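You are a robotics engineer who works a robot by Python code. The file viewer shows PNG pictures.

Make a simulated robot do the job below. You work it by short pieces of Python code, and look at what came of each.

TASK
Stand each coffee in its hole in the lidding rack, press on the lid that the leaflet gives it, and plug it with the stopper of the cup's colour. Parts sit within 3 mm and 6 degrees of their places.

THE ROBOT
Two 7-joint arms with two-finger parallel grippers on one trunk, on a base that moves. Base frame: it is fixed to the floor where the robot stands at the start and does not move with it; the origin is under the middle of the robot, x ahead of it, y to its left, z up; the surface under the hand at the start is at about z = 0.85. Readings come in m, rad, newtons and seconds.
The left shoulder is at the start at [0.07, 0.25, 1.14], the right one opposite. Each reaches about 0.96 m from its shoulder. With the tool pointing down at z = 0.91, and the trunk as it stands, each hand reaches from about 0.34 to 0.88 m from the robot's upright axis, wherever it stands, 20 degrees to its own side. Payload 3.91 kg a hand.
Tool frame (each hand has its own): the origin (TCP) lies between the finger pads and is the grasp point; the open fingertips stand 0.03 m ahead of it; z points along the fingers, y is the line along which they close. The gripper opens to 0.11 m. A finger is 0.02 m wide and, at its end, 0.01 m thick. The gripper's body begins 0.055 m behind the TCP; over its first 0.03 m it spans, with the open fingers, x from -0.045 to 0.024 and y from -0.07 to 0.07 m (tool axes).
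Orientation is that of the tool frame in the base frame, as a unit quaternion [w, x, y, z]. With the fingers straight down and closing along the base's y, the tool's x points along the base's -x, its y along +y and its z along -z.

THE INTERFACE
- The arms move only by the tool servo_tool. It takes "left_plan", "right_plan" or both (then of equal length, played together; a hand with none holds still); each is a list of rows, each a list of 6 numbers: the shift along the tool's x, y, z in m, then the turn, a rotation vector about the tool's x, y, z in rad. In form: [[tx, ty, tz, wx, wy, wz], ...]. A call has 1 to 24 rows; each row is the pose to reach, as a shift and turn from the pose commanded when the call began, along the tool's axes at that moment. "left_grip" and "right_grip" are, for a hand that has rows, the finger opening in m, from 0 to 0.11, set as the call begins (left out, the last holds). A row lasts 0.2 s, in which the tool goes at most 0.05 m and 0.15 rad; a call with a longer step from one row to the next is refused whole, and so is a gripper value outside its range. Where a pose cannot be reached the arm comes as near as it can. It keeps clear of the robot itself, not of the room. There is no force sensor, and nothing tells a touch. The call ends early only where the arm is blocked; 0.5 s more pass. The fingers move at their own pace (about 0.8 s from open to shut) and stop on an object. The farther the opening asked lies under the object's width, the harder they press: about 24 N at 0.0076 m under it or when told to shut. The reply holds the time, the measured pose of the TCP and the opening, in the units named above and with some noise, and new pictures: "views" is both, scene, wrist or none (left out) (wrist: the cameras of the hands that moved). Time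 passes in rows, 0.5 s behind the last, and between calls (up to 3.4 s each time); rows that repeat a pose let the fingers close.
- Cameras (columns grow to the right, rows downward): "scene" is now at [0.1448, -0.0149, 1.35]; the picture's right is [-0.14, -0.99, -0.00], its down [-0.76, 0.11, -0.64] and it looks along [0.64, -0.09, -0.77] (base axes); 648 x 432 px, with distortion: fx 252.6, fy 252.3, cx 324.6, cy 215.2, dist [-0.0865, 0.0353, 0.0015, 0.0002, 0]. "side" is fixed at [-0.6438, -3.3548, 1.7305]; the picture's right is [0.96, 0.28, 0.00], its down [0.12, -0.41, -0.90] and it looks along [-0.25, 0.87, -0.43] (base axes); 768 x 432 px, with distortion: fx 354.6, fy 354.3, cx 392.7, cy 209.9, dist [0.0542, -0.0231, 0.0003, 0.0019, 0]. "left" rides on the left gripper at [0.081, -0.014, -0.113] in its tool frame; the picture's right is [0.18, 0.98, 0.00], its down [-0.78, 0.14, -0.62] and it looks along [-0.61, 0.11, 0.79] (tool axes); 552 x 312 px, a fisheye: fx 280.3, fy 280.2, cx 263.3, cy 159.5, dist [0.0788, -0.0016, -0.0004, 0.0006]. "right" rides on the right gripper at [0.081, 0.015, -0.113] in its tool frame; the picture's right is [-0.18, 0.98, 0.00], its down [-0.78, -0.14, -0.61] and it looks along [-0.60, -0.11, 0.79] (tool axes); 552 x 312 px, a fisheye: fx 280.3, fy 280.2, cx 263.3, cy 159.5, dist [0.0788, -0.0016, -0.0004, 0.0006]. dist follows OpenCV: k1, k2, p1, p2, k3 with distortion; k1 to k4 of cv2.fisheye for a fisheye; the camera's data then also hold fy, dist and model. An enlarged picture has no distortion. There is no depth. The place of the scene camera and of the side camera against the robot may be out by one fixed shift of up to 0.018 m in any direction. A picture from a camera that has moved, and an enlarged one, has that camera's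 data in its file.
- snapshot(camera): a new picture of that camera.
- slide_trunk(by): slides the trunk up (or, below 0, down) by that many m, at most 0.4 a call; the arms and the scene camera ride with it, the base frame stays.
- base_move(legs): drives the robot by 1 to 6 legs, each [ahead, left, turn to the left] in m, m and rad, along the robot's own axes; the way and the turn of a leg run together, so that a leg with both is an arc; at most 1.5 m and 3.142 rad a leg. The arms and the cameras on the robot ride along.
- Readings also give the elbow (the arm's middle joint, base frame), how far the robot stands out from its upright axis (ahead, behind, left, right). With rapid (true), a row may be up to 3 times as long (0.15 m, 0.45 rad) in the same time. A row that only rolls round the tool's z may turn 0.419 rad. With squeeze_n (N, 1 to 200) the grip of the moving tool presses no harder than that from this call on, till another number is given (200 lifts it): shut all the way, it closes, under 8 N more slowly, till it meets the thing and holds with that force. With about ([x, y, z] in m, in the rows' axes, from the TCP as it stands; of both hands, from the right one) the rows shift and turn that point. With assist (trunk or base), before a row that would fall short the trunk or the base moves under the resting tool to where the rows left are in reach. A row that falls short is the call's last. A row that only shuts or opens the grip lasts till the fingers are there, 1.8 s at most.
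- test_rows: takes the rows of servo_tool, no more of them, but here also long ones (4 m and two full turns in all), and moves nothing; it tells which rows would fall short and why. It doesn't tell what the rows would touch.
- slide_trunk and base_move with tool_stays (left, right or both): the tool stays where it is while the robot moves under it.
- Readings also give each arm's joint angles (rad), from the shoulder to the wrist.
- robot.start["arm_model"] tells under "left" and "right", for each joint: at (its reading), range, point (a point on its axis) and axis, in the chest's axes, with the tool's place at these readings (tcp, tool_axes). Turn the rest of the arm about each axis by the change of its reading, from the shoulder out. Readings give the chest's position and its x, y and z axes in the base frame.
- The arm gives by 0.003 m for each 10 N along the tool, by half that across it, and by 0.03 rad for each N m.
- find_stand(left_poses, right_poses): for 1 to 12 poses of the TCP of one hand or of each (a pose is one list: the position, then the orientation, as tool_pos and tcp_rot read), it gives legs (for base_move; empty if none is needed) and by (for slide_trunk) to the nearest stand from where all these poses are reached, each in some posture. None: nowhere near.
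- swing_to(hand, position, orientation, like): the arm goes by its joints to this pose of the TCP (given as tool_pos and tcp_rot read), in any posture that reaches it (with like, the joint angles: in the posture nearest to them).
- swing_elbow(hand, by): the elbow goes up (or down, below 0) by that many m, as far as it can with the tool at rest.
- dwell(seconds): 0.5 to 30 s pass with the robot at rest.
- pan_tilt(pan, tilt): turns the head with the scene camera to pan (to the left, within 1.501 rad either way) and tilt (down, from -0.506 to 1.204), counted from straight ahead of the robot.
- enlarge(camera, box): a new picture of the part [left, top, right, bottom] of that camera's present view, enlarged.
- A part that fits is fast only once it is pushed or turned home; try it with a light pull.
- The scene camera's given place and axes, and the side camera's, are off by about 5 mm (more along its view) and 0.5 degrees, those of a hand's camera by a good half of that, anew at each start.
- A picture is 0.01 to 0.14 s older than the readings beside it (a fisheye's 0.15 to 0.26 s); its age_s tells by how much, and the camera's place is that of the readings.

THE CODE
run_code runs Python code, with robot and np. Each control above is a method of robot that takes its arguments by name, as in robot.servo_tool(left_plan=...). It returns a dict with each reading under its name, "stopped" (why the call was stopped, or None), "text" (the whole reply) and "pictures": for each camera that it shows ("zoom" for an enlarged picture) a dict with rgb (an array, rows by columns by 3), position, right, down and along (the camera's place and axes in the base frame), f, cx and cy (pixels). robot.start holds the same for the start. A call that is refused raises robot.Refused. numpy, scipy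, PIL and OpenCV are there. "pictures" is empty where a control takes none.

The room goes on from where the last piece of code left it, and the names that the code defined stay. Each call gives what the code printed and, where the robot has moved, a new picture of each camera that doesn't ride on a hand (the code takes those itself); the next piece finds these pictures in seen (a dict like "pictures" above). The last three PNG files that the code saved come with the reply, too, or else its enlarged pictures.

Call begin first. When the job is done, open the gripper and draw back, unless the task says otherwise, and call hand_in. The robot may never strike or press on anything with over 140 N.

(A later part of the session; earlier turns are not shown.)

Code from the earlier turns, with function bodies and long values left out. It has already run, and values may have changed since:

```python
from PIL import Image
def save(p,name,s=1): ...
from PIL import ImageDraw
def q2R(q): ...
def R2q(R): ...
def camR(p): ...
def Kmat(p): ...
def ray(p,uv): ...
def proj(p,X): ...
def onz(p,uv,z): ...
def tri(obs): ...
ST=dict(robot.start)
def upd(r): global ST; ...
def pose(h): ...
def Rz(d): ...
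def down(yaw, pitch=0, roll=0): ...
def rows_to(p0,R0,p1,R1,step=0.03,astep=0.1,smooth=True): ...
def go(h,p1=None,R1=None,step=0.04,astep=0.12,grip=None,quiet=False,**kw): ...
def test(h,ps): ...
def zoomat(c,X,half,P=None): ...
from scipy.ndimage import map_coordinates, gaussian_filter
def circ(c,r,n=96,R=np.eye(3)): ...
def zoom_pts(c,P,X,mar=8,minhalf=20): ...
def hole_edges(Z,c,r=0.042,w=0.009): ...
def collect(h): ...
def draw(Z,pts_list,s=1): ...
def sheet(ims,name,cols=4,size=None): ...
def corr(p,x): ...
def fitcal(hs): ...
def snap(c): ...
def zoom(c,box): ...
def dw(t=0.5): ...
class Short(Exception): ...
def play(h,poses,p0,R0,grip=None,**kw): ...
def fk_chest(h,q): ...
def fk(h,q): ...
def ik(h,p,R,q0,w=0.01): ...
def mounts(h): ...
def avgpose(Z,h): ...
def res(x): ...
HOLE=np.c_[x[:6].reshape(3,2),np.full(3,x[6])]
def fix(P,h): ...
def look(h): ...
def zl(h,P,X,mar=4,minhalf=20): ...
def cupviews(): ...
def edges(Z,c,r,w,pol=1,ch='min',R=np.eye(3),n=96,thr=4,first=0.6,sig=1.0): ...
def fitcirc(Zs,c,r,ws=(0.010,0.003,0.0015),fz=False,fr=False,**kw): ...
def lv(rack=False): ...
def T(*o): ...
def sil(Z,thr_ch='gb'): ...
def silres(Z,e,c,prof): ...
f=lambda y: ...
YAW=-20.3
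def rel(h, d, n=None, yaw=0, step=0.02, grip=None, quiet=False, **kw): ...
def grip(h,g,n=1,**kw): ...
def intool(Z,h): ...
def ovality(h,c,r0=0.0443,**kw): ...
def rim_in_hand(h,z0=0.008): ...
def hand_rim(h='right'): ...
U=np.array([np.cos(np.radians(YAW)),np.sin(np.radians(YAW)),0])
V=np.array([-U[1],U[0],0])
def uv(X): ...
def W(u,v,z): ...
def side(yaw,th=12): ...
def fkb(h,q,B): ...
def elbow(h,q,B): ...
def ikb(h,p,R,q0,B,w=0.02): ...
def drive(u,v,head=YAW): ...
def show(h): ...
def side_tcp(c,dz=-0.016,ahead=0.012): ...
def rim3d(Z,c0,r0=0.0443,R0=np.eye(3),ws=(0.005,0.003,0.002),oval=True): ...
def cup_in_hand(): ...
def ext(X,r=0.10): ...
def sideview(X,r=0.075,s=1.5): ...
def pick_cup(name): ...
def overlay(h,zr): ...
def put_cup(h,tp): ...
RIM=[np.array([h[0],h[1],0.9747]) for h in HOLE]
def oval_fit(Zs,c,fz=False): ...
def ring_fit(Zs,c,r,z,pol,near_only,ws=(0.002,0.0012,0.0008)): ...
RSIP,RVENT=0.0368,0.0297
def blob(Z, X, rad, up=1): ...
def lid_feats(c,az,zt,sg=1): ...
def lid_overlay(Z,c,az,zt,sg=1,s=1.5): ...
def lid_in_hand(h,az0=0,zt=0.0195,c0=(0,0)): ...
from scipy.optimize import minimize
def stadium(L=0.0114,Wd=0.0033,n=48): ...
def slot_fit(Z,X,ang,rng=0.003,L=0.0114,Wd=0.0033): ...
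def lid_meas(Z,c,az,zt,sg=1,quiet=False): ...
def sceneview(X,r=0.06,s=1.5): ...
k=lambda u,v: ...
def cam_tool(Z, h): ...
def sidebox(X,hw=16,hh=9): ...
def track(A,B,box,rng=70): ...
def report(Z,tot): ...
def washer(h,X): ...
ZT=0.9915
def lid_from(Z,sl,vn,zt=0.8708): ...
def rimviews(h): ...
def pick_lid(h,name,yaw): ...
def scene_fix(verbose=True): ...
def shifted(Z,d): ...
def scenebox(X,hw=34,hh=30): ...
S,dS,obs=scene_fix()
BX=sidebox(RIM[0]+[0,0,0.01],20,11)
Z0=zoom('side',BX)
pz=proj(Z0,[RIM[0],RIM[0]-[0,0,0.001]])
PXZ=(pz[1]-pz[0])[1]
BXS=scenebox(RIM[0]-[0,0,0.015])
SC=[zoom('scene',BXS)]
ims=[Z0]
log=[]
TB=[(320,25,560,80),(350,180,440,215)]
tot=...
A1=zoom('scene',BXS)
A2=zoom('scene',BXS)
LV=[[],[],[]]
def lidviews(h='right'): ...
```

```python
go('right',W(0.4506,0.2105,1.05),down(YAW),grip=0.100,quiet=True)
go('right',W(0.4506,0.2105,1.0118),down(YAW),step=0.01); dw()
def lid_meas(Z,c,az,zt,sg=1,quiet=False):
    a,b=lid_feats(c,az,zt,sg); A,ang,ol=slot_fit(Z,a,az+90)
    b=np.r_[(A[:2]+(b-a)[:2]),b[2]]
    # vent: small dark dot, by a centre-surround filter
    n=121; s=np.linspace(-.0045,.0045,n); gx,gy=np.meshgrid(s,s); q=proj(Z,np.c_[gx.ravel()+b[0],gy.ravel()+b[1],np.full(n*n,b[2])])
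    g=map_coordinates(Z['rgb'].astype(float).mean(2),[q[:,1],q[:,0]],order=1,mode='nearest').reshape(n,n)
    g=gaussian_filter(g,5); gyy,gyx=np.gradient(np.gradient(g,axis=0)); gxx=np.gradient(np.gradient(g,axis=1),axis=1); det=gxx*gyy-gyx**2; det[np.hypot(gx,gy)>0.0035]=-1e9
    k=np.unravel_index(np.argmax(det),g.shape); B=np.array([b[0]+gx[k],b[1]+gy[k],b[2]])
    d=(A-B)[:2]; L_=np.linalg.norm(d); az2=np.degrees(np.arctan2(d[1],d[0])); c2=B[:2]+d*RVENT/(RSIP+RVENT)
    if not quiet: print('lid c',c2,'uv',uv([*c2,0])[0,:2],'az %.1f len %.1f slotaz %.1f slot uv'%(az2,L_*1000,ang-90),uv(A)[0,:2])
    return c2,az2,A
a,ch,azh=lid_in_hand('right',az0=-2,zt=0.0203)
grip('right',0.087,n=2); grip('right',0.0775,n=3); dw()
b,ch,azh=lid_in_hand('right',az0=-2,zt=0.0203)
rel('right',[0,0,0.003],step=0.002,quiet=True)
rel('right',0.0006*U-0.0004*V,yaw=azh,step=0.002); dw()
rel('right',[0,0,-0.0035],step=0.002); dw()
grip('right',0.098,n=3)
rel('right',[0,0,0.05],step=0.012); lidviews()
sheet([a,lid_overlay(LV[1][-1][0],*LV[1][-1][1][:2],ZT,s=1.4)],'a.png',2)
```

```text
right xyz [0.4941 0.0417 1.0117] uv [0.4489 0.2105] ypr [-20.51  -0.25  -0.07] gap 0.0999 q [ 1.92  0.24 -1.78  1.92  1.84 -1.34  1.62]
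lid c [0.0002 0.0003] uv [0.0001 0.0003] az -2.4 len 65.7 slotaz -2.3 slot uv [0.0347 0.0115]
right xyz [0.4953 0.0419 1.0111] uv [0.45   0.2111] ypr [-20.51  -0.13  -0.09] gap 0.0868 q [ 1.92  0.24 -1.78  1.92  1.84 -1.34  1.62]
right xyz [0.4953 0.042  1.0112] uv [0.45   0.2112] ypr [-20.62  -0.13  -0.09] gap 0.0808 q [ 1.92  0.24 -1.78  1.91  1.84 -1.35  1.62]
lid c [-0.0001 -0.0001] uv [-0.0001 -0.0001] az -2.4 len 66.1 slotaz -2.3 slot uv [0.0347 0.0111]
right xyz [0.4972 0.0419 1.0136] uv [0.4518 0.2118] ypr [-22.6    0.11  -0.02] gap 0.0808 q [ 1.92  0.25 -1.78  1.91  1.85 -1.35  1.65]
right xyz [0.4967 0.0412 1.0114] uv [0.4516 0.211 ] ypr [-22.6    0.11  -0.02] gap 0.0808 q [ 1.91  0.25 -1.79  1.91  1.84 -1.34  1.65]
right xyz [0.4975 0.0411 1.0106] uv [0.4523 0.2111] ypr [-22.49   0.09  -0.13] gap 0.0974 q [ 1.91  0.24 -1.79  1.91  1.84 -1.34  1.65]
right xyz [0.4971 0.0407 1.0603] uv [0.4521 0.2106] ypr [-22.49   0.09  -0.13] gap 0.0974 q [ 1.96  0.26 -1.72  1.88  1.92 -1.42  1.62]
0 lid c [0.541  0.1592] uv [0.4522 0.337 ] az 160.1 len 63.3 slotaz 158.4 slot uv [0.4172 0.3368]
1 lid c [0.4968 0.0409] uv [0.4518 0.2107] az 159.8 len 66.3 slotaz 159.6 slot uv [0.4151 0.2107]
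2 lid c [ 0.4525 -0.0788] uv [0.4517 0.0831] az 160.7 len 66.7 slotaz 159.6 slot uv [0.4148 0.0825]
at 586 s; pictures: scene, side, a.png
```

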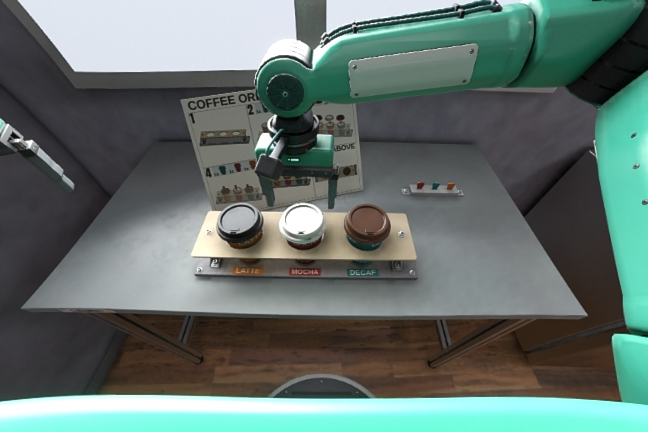

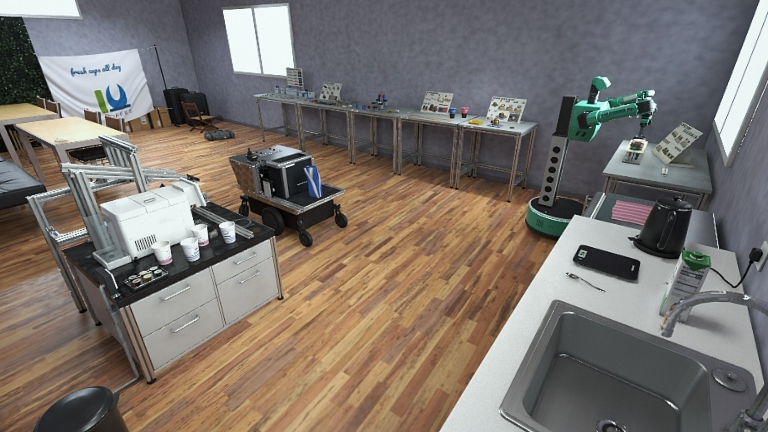

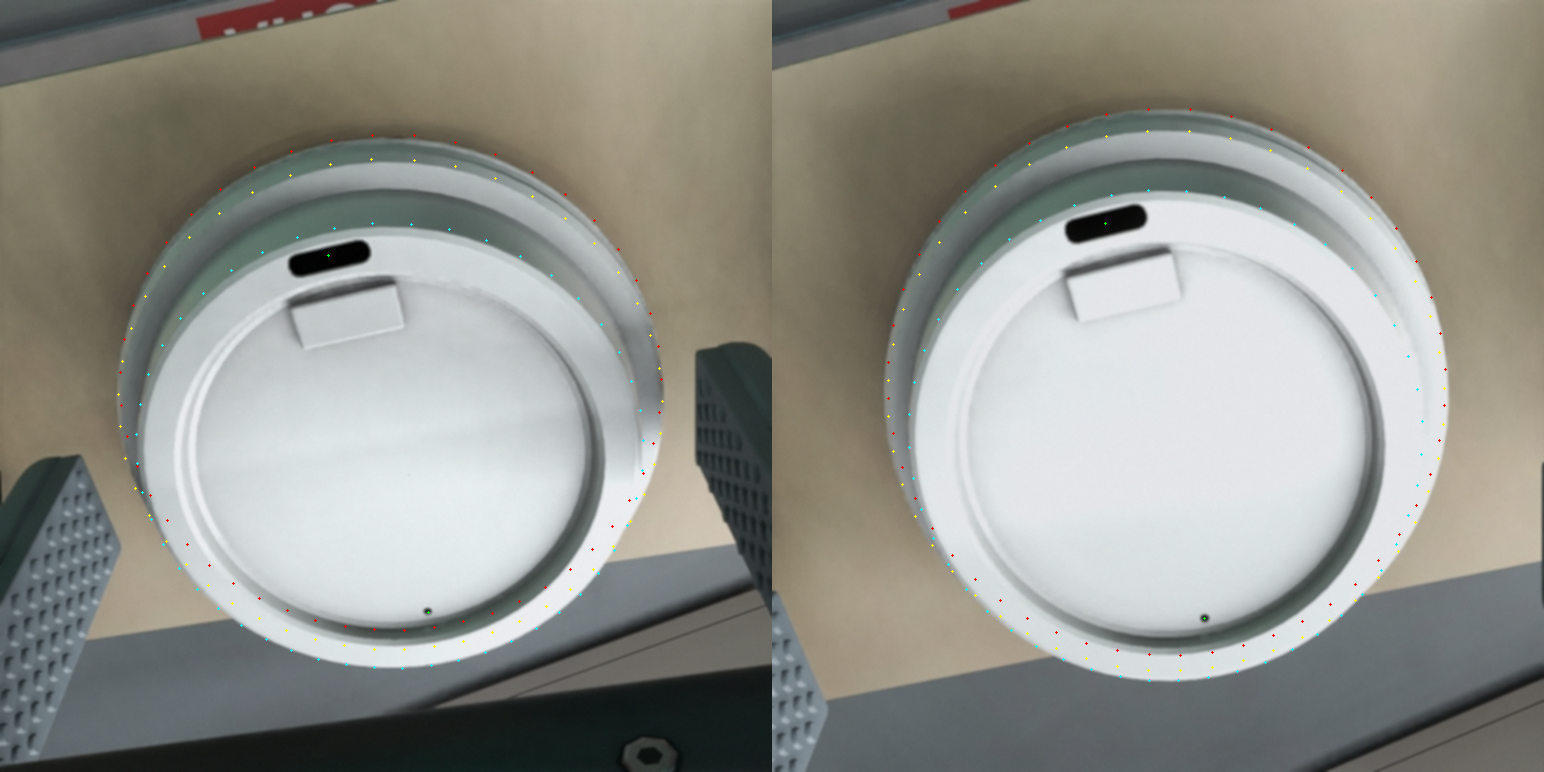

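```python
STP={'orange':W(0.6719,-0.1946,0.889),'teal':W(0.6718,-0.1506,0.889),'red':W(0.6718,-0.1065,0.889)}
RT=down(YAW+90)
go('right',W(0.45,0.0,1.10),down(10),quiet=True,grip=0.03)
go('right',W(0.62,-0.19,1.03),RT,quiet=True)
s0=STP['orange']
go('right',[s0[0],s0[1],0.945],RT,step=0.025); dw()
P=look('right'); Z=zl('right',P,circ(s0-[0,0,0.011],0.016),4,minhalf=15)
def stop_wire(c,z0=0.8663):
    # collar and head outline guess
    return np.array([np.array([c[0],c[1],0])+a*U+b*V+[0,0,z] for a,b,z in [(0,0,0.889),(0,0.009,0.885),(0,-0.009,0.885),(0.0025,-0.0065,z0),(-0.0025,-0.0065,z0),(0.0025,0.0065,z0),(-0.0025,0.0065,z0)]])
a=draw(Z,[(proj(Z,stop_wire(s0)),'lime')],1.4)
S=snap('scene'); Zs=shifted(zoom_pts('scene',S,circ(s0-[0,0,0.011]+0.012*V,0.03),2,minhalf=5),dS)
sheet([a,draw(Zs,[],1.4)],'a.png',2); save(P,'b.png',1.5)
```

```text
right xyz [ 0.5625 -0.4146  0.9442] uv [ 0.6714 -0.1937] ypr [69.8  -0.01  0.41] gap 0.0298 q [ 1.65  0.87 -1.74  1.42  1.64 -1.48 -1.02]
at 594 s; pictures: scene, side, a.png, b.png
```

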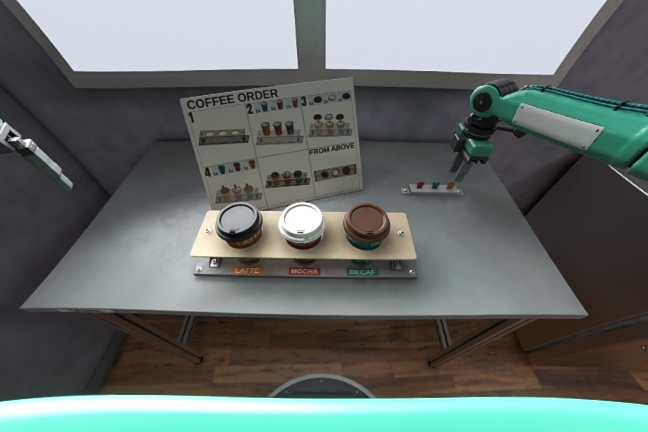

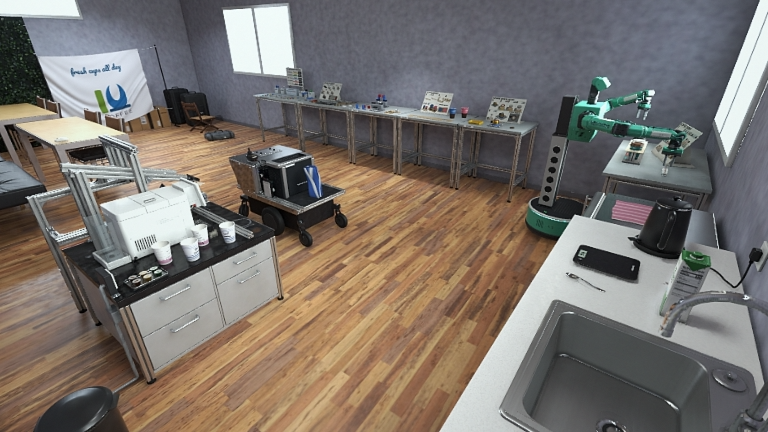

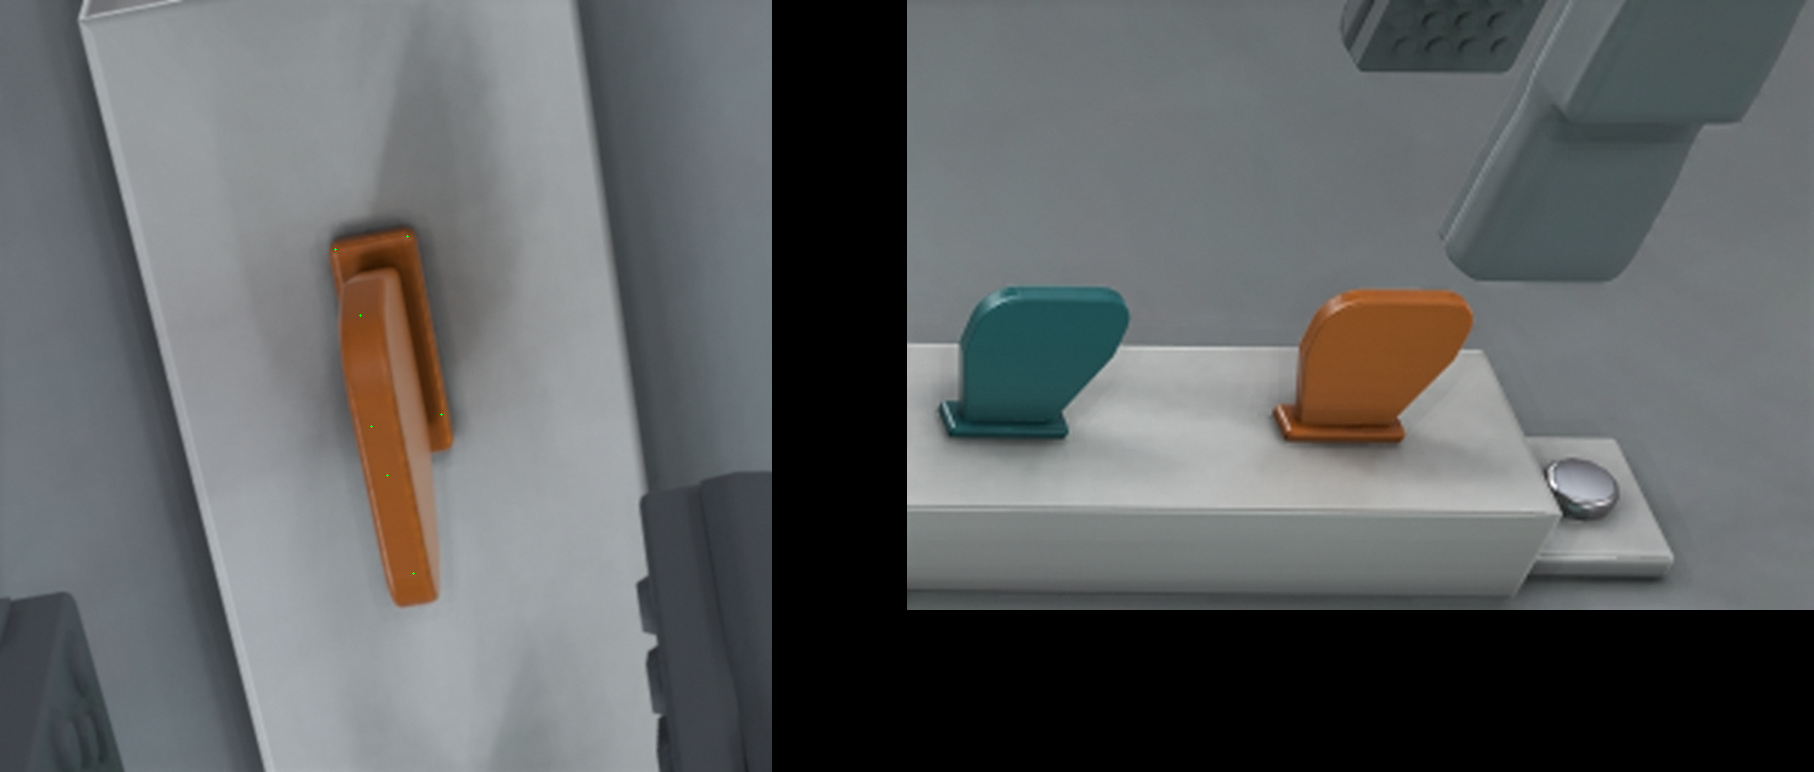

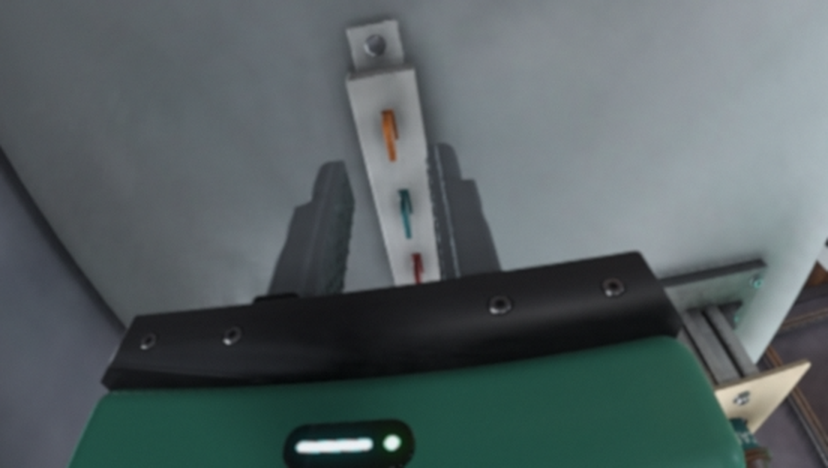

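```python
k14=lambda *p:(np.array(p,float)+.5)/1.4-.5
C=onz(Z,[k14(333,243),k14(414,231),k14(453,447)],0.8680); print(uv(C)); cs=(C[0]+C[2])/2; print('centre',uv(cs))
go('right',[cs[0],cs[1],0.925],RT,step=0.01,quiet=True); dw()
go('right',[cs[0],cs[1],0.905],RT,step=0.005); dw()
def tipzoom(h='right',z=0.036,r=0.022):
    P=intool(snap(h),h); return intool(zoom_pts(h,P,circ([0,0,z],r),2,minhalf=15),h)
Zt=tipzoom(); zc=pose('right')[0][2]-0.868
def collar_pts(c,z): return np.array([[c[0]+a,c[1]+b,z] for a in(-0.0077,0.0077) for b in(-0.0028,0.0028)])
sheet([draw(Zt,[(proj(Zt,collar_pts([0,0],zc)),'lime')],1.4),sideview(cs+[0,0,0.01],0.04,1.2)],'a.png',2)
```

```text
[[ 0.6743 -0.2022  0.868 ]
 [ 0.6688 -0.202   0.868 ]
 [ 0.6689 -0.1863  0.868 ]]
centre [[ 0.6716 -0.1943  0.868 ]]
right xyz [ 0.5612 -0.4159  0.9044] uv [ 0.6706 -0.1954] ypr [69.22  0.2  -0.28] gap 0.0298 q [ 1.59  0.87 -1.75  1.42  1.61 -1.4  -1.01]
at 598 s; pictures: scene, side, a.png
```

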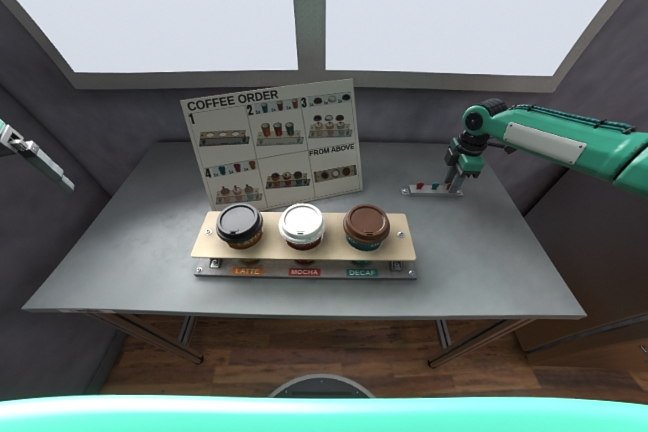

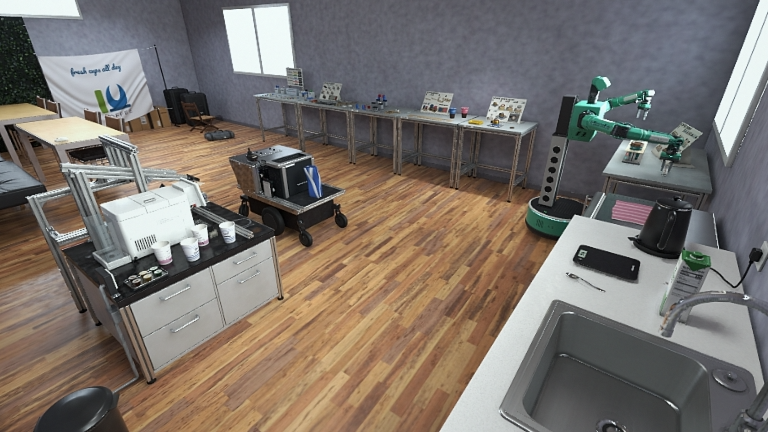

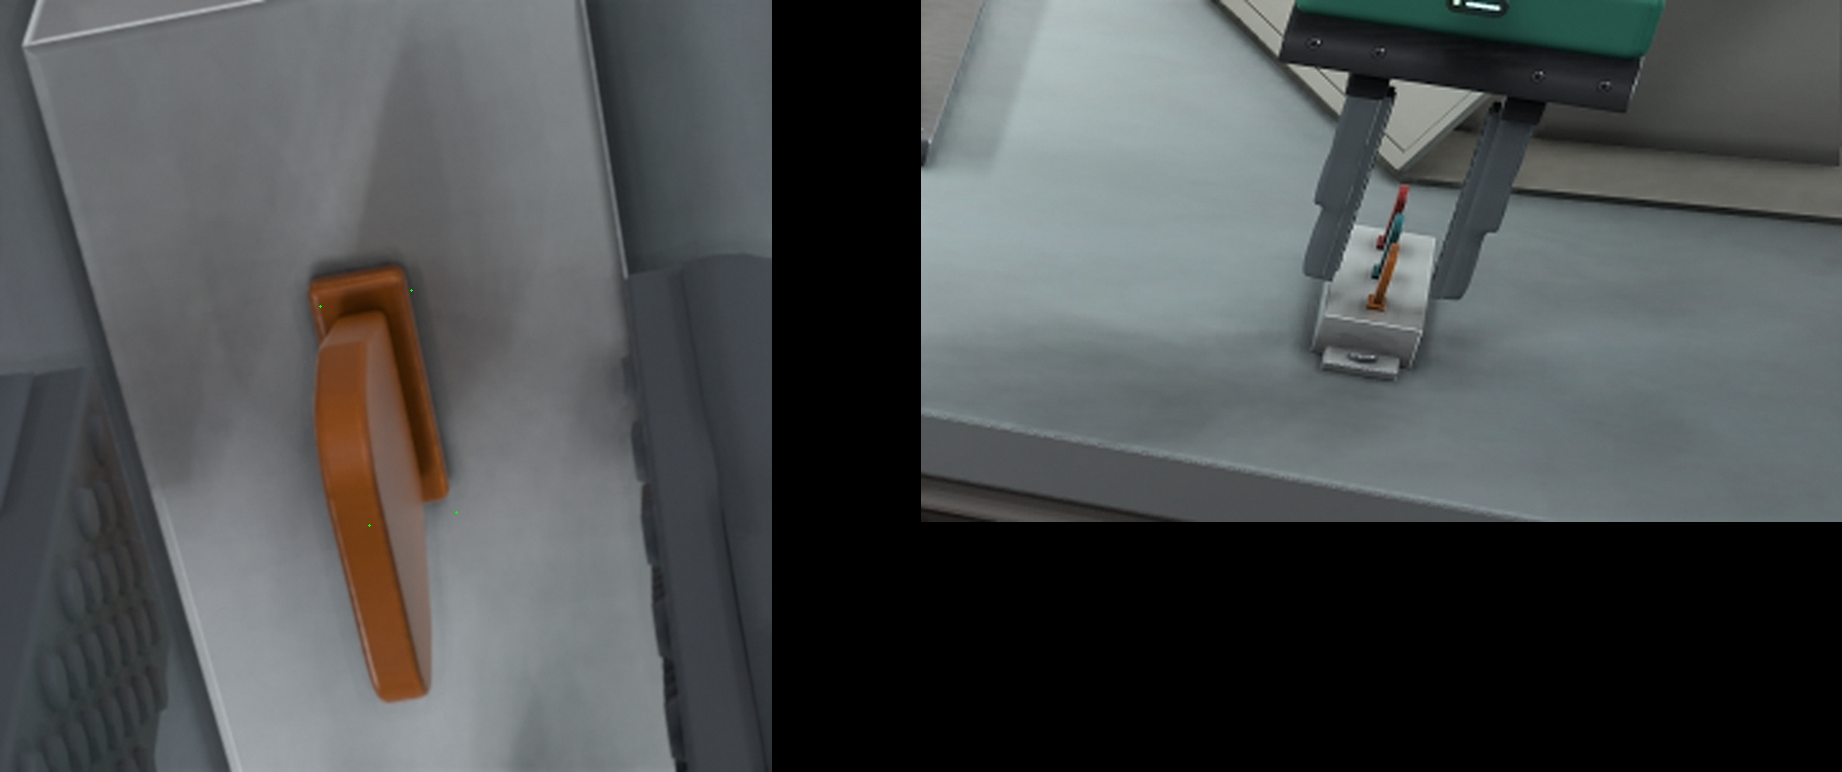

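```python
grip('right',0.009,n=2); grip('right',0.0,n=3); dw()
Zt1=tipzoom()
rel('right',[0,0,0.012],step=0.003); dw(); Zt2=tipzoom()
rel('right',[0,0,0.03],step=0.01); dw(); Zt3=tipzoom()
p=pose('right')[0]
sheet([Zt1,Zt2,Zt3],'a.png',3)
sheet([sideview(p-[0,0,0.035],0.035,1.2),sceneview(p-[0,0,0.035]+0.012*V,0.03,1.4)],'b.png',2)
```

```text
right xyz [ 0.5613 -0.4155  0.9046] uv [ 0.6706 -0.195 ] ypr [69.22  0.22 -0.12] gap 0.0098 q [ 1.59  0.87 -1.75  1.42  1.61 -1.4  -1.01]
right xyz [ 0.5609 -0.416   0.9048] uv [ 0.6704 -0.1956] ypr [69.22  0.04 -0.67] gap 0.0019 q [ 1.59  0.87 -1.75  1.42  1.6  -1.4  -1.01]
right xyz [ 0.5617 -0.4147  0.9173] uv [ 0.6707 -0.1941] ypr [69.22  0.04 -0.67] gap 0.0019 q [ 1.61  0.88 -1.74  1.43  1.61 -1.42 -1.01]
right xyz [ 0.5609 -0.4148  0.9475] uv [ 0.67   -0.1944] ypr [69.22  0.04 -0.67] gap 0.0019 q [ 1.66  0.88 -1.75  1.44  1.64 -1.46 -1.01]
at 605 s; pictures: scene, side, a.png, b.png
```

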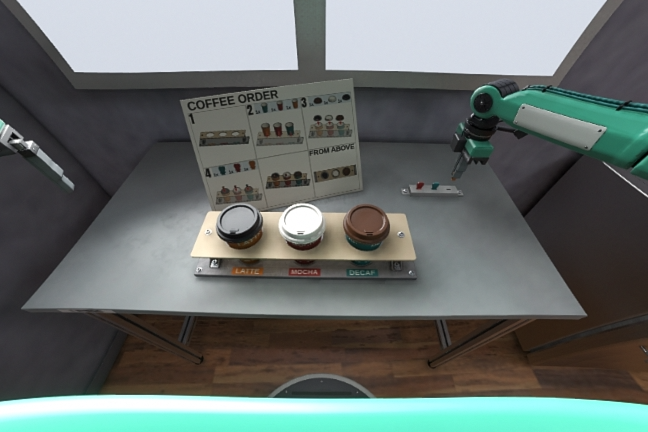

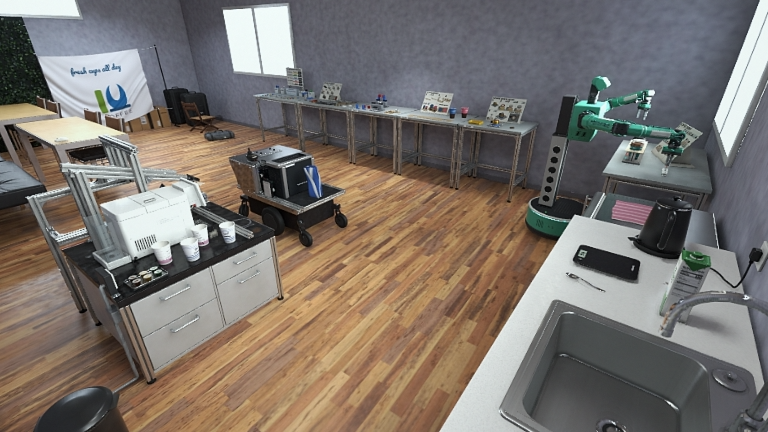

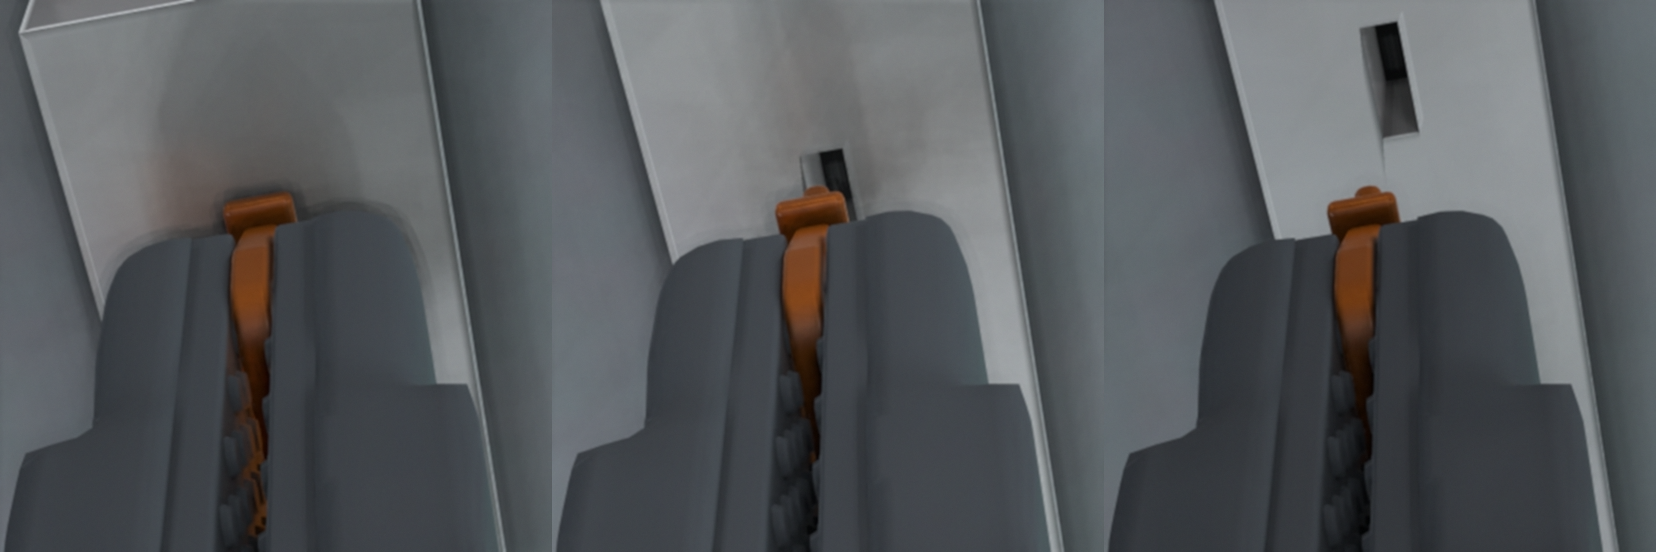

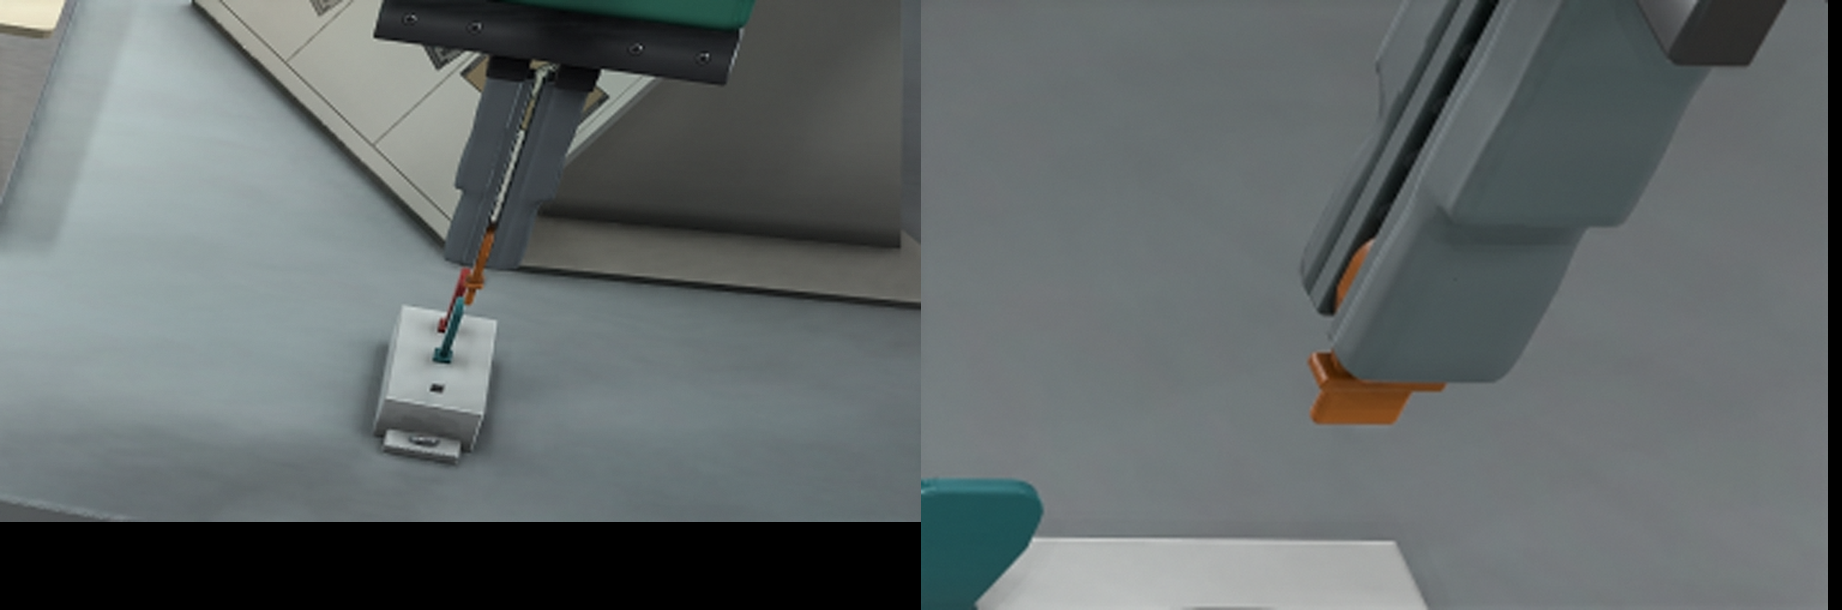

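```python
SLOT=[W(0.4142,0.3380,0.991),W(0.4148,0.2105,0.991),W(0.4147,0.0826,0.991)]
go('right',W(0.62,-0.17,1.08),RT,quiet=True)
go('right',W(0.43,0.0,1.10),RT,quiet=True)
sl=SLOT[0]
go('right',[sl[0],sl[1],1.09],RT,quiet=True)
go('right',[sl[0],sl[1],1.066],RT,step=0.01); dw()
def slot_in_hand(zs,x0=0,y0=0,rng=0.003):
    P=intool(snap('right'),'right'); Z=intool(zoom_pts('right',P,np.r_[circ([0,0,zs],0.014),circ([0,0,0.04],0.012)],2,minhalf=15),'right')
    A,ang,ol=slot_fit(Z,np.array([x0,y0,zs]),0,rng); print('slot in hand mm',(A*1000).round(2),'ang %.1f'%ang)
    return Z,A,ang,ol
Z,A,ang,ol=slot_in_hand(pose('right')[0][2]-0.991)
for z in (0.0365,0.037): print(z,onz(Zt1,[(224,201),(291,191)],z)*1000)
print('tip',onz(Zt3,(263.5,186),0.045)*1000)
draw(Z,[(proj(Z,ol),'lime')],1.6).save('a.png')
sheet([sideview(sl+[0,0,0.015],0.035,1.2),sceneview(sl+[0,0,0.015]+0.007*V,0.03,1.4)],'b.png',2)
```

```text
right xyz [0.5043 0.1732 1.0663] uv [0.4129 0.3374] ypr [69.8   0.35  0.1 ] gap 0.0019 q [ 1.92 -0.06 -1.62  1.68  1.92 -1.47  0.14]
slot in hand mm [-1.76 -1.34 75.5 ] ang -1.9
0.0365 [[ 9.3086 -2.8487 36.5   ]
 [ 9.18    2.8264 36.5   ]]
0.037 [[ 9.0787 -2.9139 37.    ]
 [ 8.9497  2.7802 37.    ]]
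tip [[ 6.1676 -0.2493 45.    ]]
at 614 s; pictures: scene, side, a.png, b.png
```

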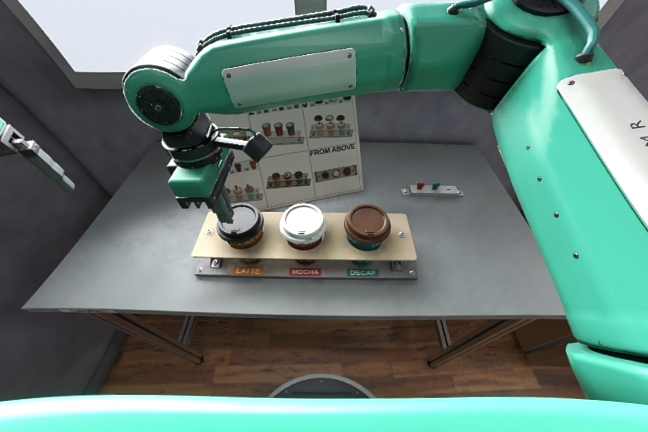

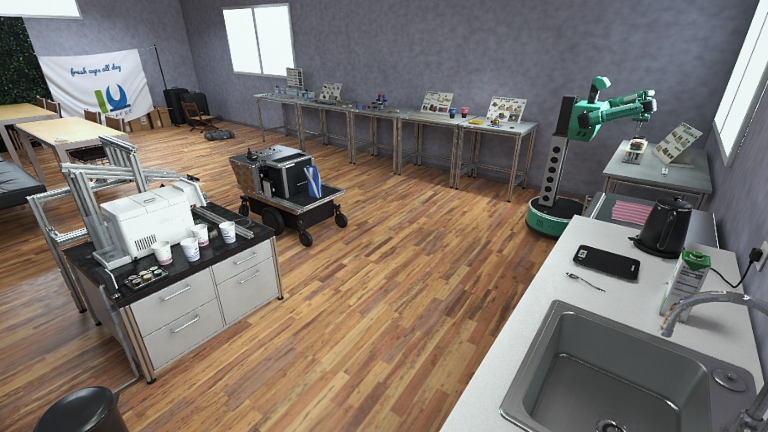

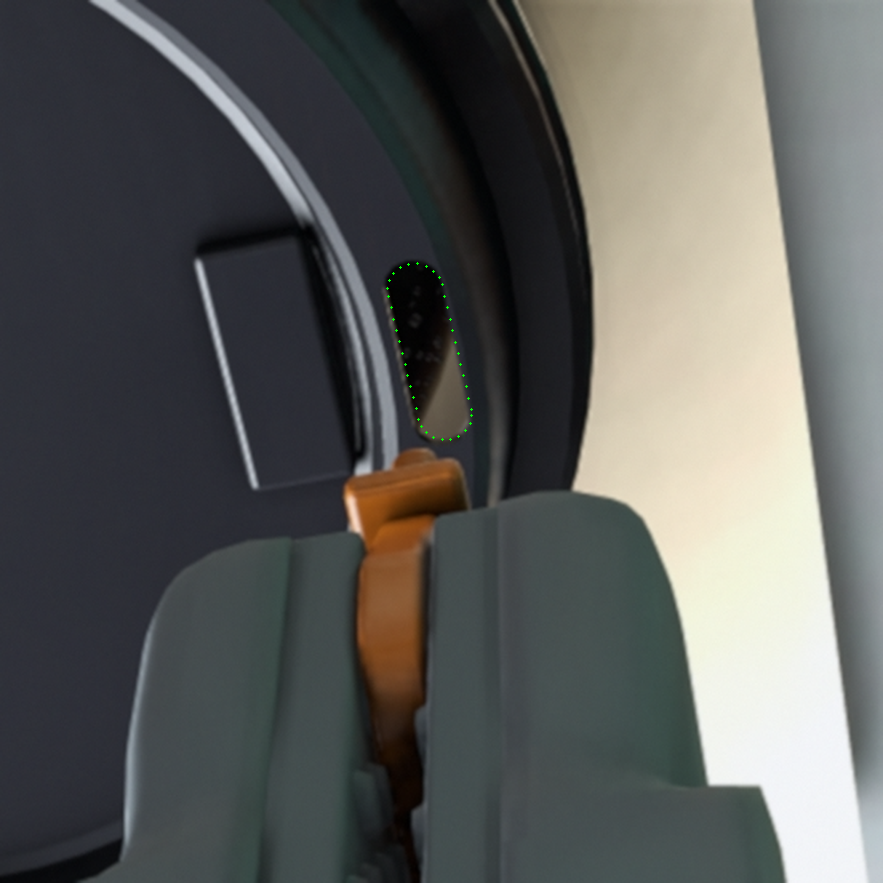

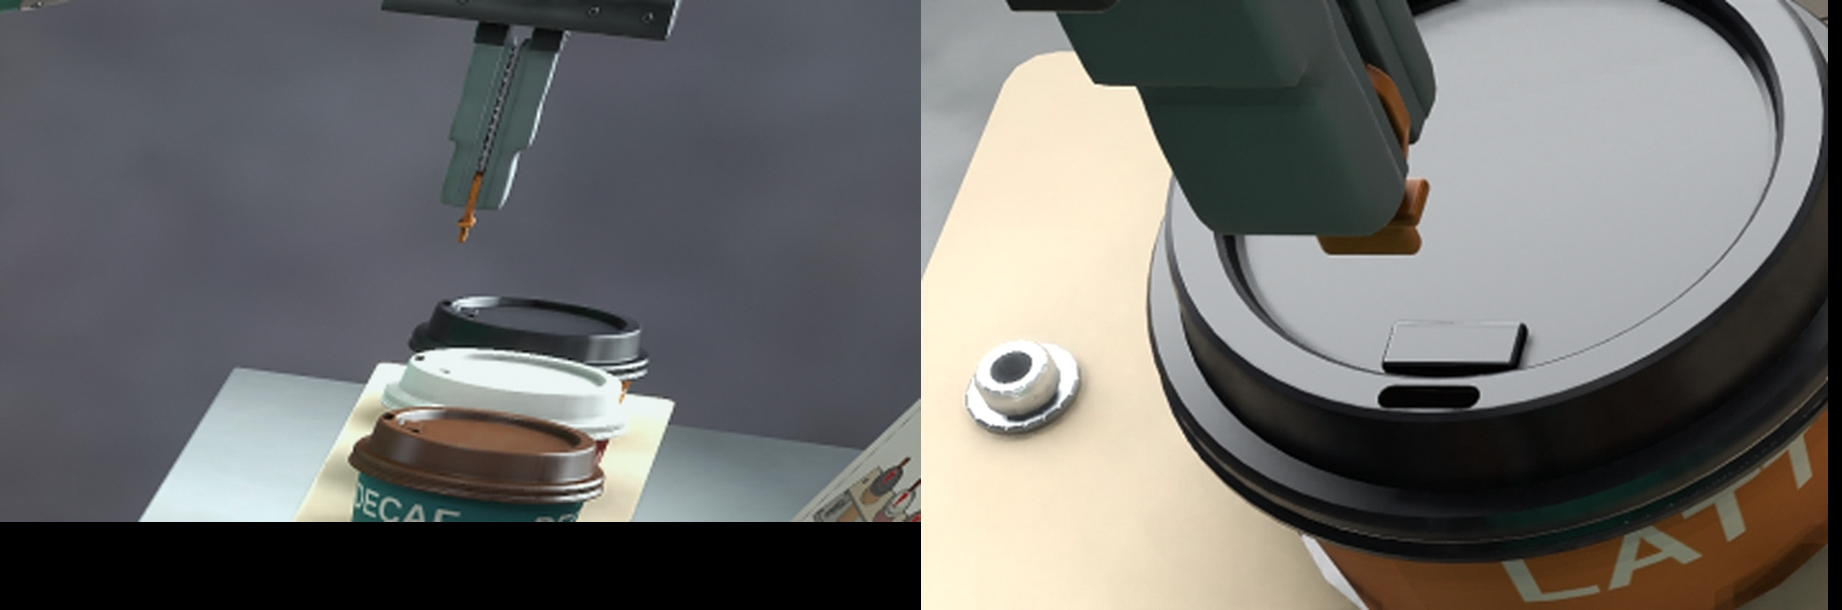

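```python
rel('right',0.0025*V+0.0013*U+[0,0,-0.025],step=0.006); dw()
def views(sl,name='a.png'):
    P=intool(snap('right'),'right'); u,v=proj(P,[0.005,0,0.045])[0]; u=round(u); v=round(v); Zh=intool(zoom('right',[u-20,v-20,u+20,v+20]),'right')
    Sd=snap('side'); u,v=proj(Sd,sl-0.009*U-[0,0,0.008]+[0,0,0.006])[0]; u=round(u); v=round(v); Zd=zoom('side',[u-8,v-5,u+8,v+5])
    S=shifted(snap('scene'),dS); u,v=proj(S,sl+[0,0,0.003])[0]; u=round(u); v=round(v); Zs=shifted(zoom('scene',[u-15,v-10,u+15,v+10]),dS)
    sheet([Zh,Zd,Zs],name,2)
    return Zh,Zd,Zs
Zh,Zd,Zs=views(sl); print(Zh['f'],Zd['f'],Zs['f'],Zd['rgb'].shape,Zs['rgb'].shape)
```

```text
right xyz [0.5066 0.1735 1.0409] uv [0.4149 0.3385] ypr [69.8   0.28  0.2 ] gap 0.0019 q [ 1.89 -0.07 -1.66  1.68  1.88 -1.44  0.15]
2059.2 5609.4 3838.7 (435, 768, 3) (436, 648, 3)
at 616 s; pictures: scene, side, a.png
```

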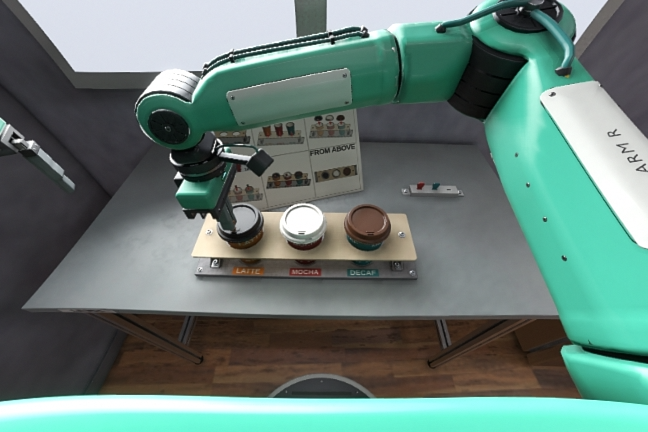

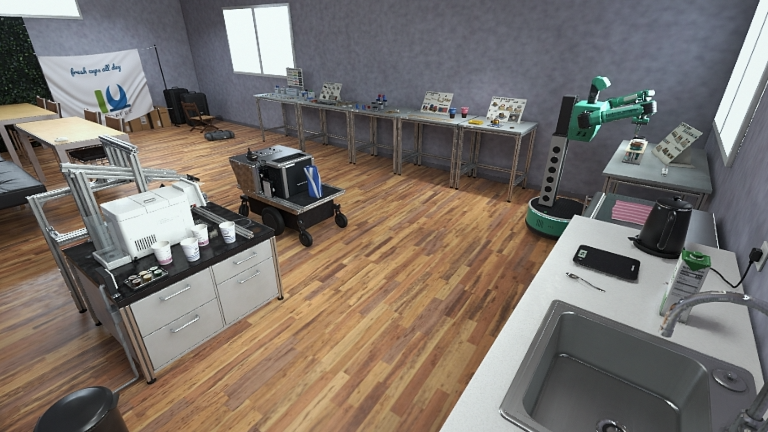

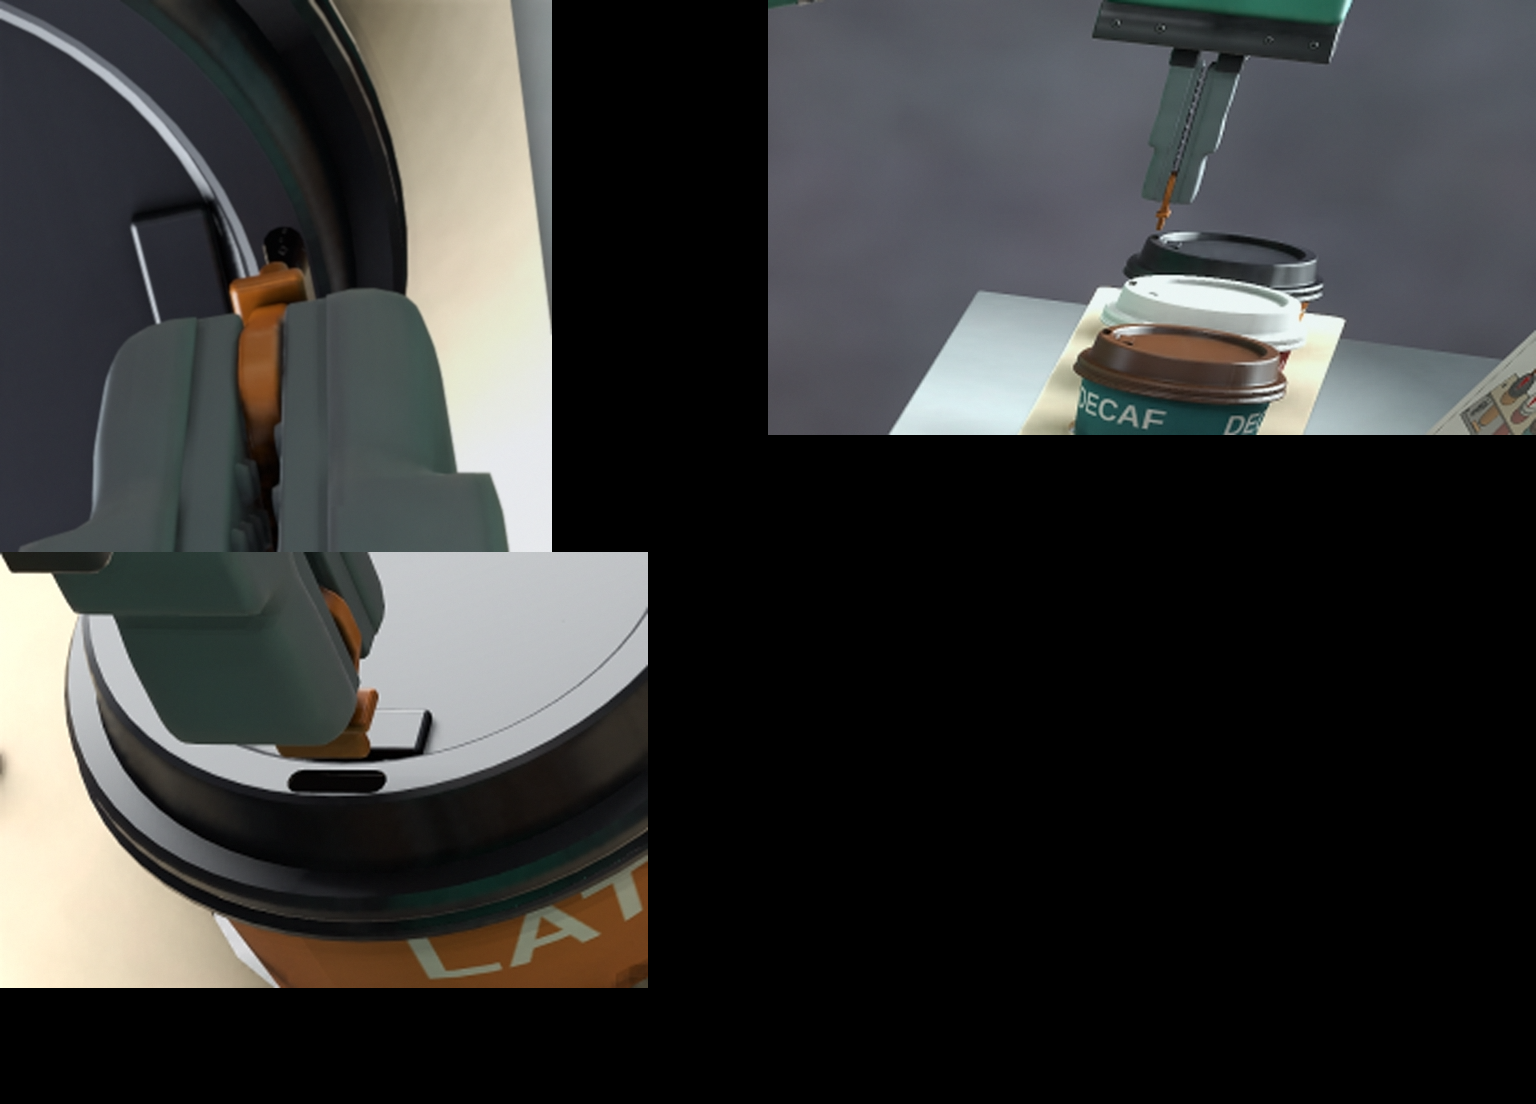

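```python
TL,TW=0.0105,0.0023
def outline(c,L,Wd,ax):
    pts,nr=stadium(L,Wd); a=np.array(ax,float); b=np.cross([0,0,1],a); return c+pts[:,:1]*a+pts[:,1:]*b, nr[:,:1]*a+nr[:,1:]*b
def edge_score(Z,im,P,N,wt=None):
    v=[]
    for s in(-1,1):
        q=proj(Z,P+s*0.00022*N); v.append(np.stack([map_coordinates(im[...,ch],[q[:,1],q[:,0]],order=1,mode='nearest') for ch in range(3)],1))
    return v
def opt2(f,rng=1.5,st=0.15):
    g=np.arange(-rng,rng+.01,st); b=max((f(np.array([a,c])),a,c) for a in g for c in g)
    s=minimize(lambda k:-f(k),b[1:],method='Nelder-Mead',options={'initial_simplex':np.array(b[1:])+np.array([[0,0],[.1,0],[0,.1]]),'xatol':0.005}); return s.x
def fit_arc(Z,c0,L,Wd,ax,sel,col=None,rng=1.5):
    im=gaussian_filter(Z['rgb'].astype(float),(0.6,0.6,0)); P,N=outline(np.array(c0,float),L,Wd,ax); m=sel(P-c0,N); P=P[m]; N=N[m]
    def chrom(x): return (x/(x.sum(1,keepdims=True)+15))
    def f(k):
        a,b=edge_score(Z,im,P+np.r_[k,0]/1000,N)
        if col is None: return np.sqrt(np.clip(b.mean(1)-a.mean(1),0,None)+0.5).mean()
        return np.sqrt(np.clip((chrom(a)-chrom(b))@col,0,None)+0.002).mean()
    k=opt2(f,rng); return np.array(c0)+np.r_[k,0]/1000,P+np.r_[k,0]/1000
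COL={'orange':np.array([1,0,-1.]),'red':np.array([1,-.5,-.5]),'teal':np.array([-1,.5,.5])}
def crop(Z,X,pl,half=70,s=5):
    u,v=proj(Z,X)[0]; l=int(u)-half; t=int(v)-half; im=Image.fromarray(Z['rgb']).crop((l,t,l+2*half,t+2*half)).resize((2*half*s,2*half*s),Image.BICUBIC); d=ImageDraw.Draw(im)
    for P,col in pl:
        for a,b in (proj(Z,P)-[l,t]+.5)*s-.5: d.ellipse([a-1.5,b-1.5,a+1.5,b+1.5],fill=col)
    return im
def align(Zh,Zs,sl,name,h0,tang0=(0.0011,-0.0001,0.045),scene_slot=True):
    # h0: rough clearance of the tang over the ring
    ex=np.array([1.,0,0]); zt=tang0[2]
    th,Pth=fit_arc(Zh,np.array(tang0),TL,TW,ex,lambda d,N:N[:,0]>0.55,COL[name],1.2)
    sh,Psh=fit_arc(Zh,np.array([th[0],th[1],zt+h0]),0.0114,0.0033,ex,lambda d,N:N[:,0]>0.1,None,2.0)
    ss,Pss=fit_arc(Zs,sl,0.0114,0.0033,V,lambda d,N:(N@U<0.3),None,2.0)
    ts,Pts=fit_arc(Zs,ss+[0,0,h0],TL,TW,V,lambda d,N:(N@U<-0.1),COL[name],2.0)
    R=RT; dh=R@(th-sh); rh=R@(th-Zh['position']); ds=ts-ss; rs=ts-Zs['position']
    A=np.zeros((3,3)); b=np.zeros(3)
    for d,r in((dh,rh),(ds,rs)):
        r=r/np.linalg.norm(r); M=np.eye(3)-np.outer(r,r); A+=M; b+=M@d
    d=np.linalg.solve(A,b); res=np.linalg.norm(np.cross(d-dh,rh/np.linalg.norm(rh)))*2
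    print('tang-slot u,v,z mm',(uv(d)[0]*1000).round(2),'miss %.2f'%(res*1000),'tang in hand',(th*1000).round(2))
    return d,[crop(Zh,th+[0.005,0,0.002],[(Pth,'lime'),(Psh,'yellow')],50,6),crop(Zs,(ts+ss)/2,[(Pts,'lime'),(Pss,'yellow')],75,4)]
d,ims=align(Zh,Zs,sl,'orange',0.005); sheet(ims,'a.png')
```

```text
tang-slot u,v,z mm [ 0.23 -0.6   5.95] miss 0.25 tang in hand [ 1.29  0.02 45.  ]
at 616 s; pictures: a.png
```

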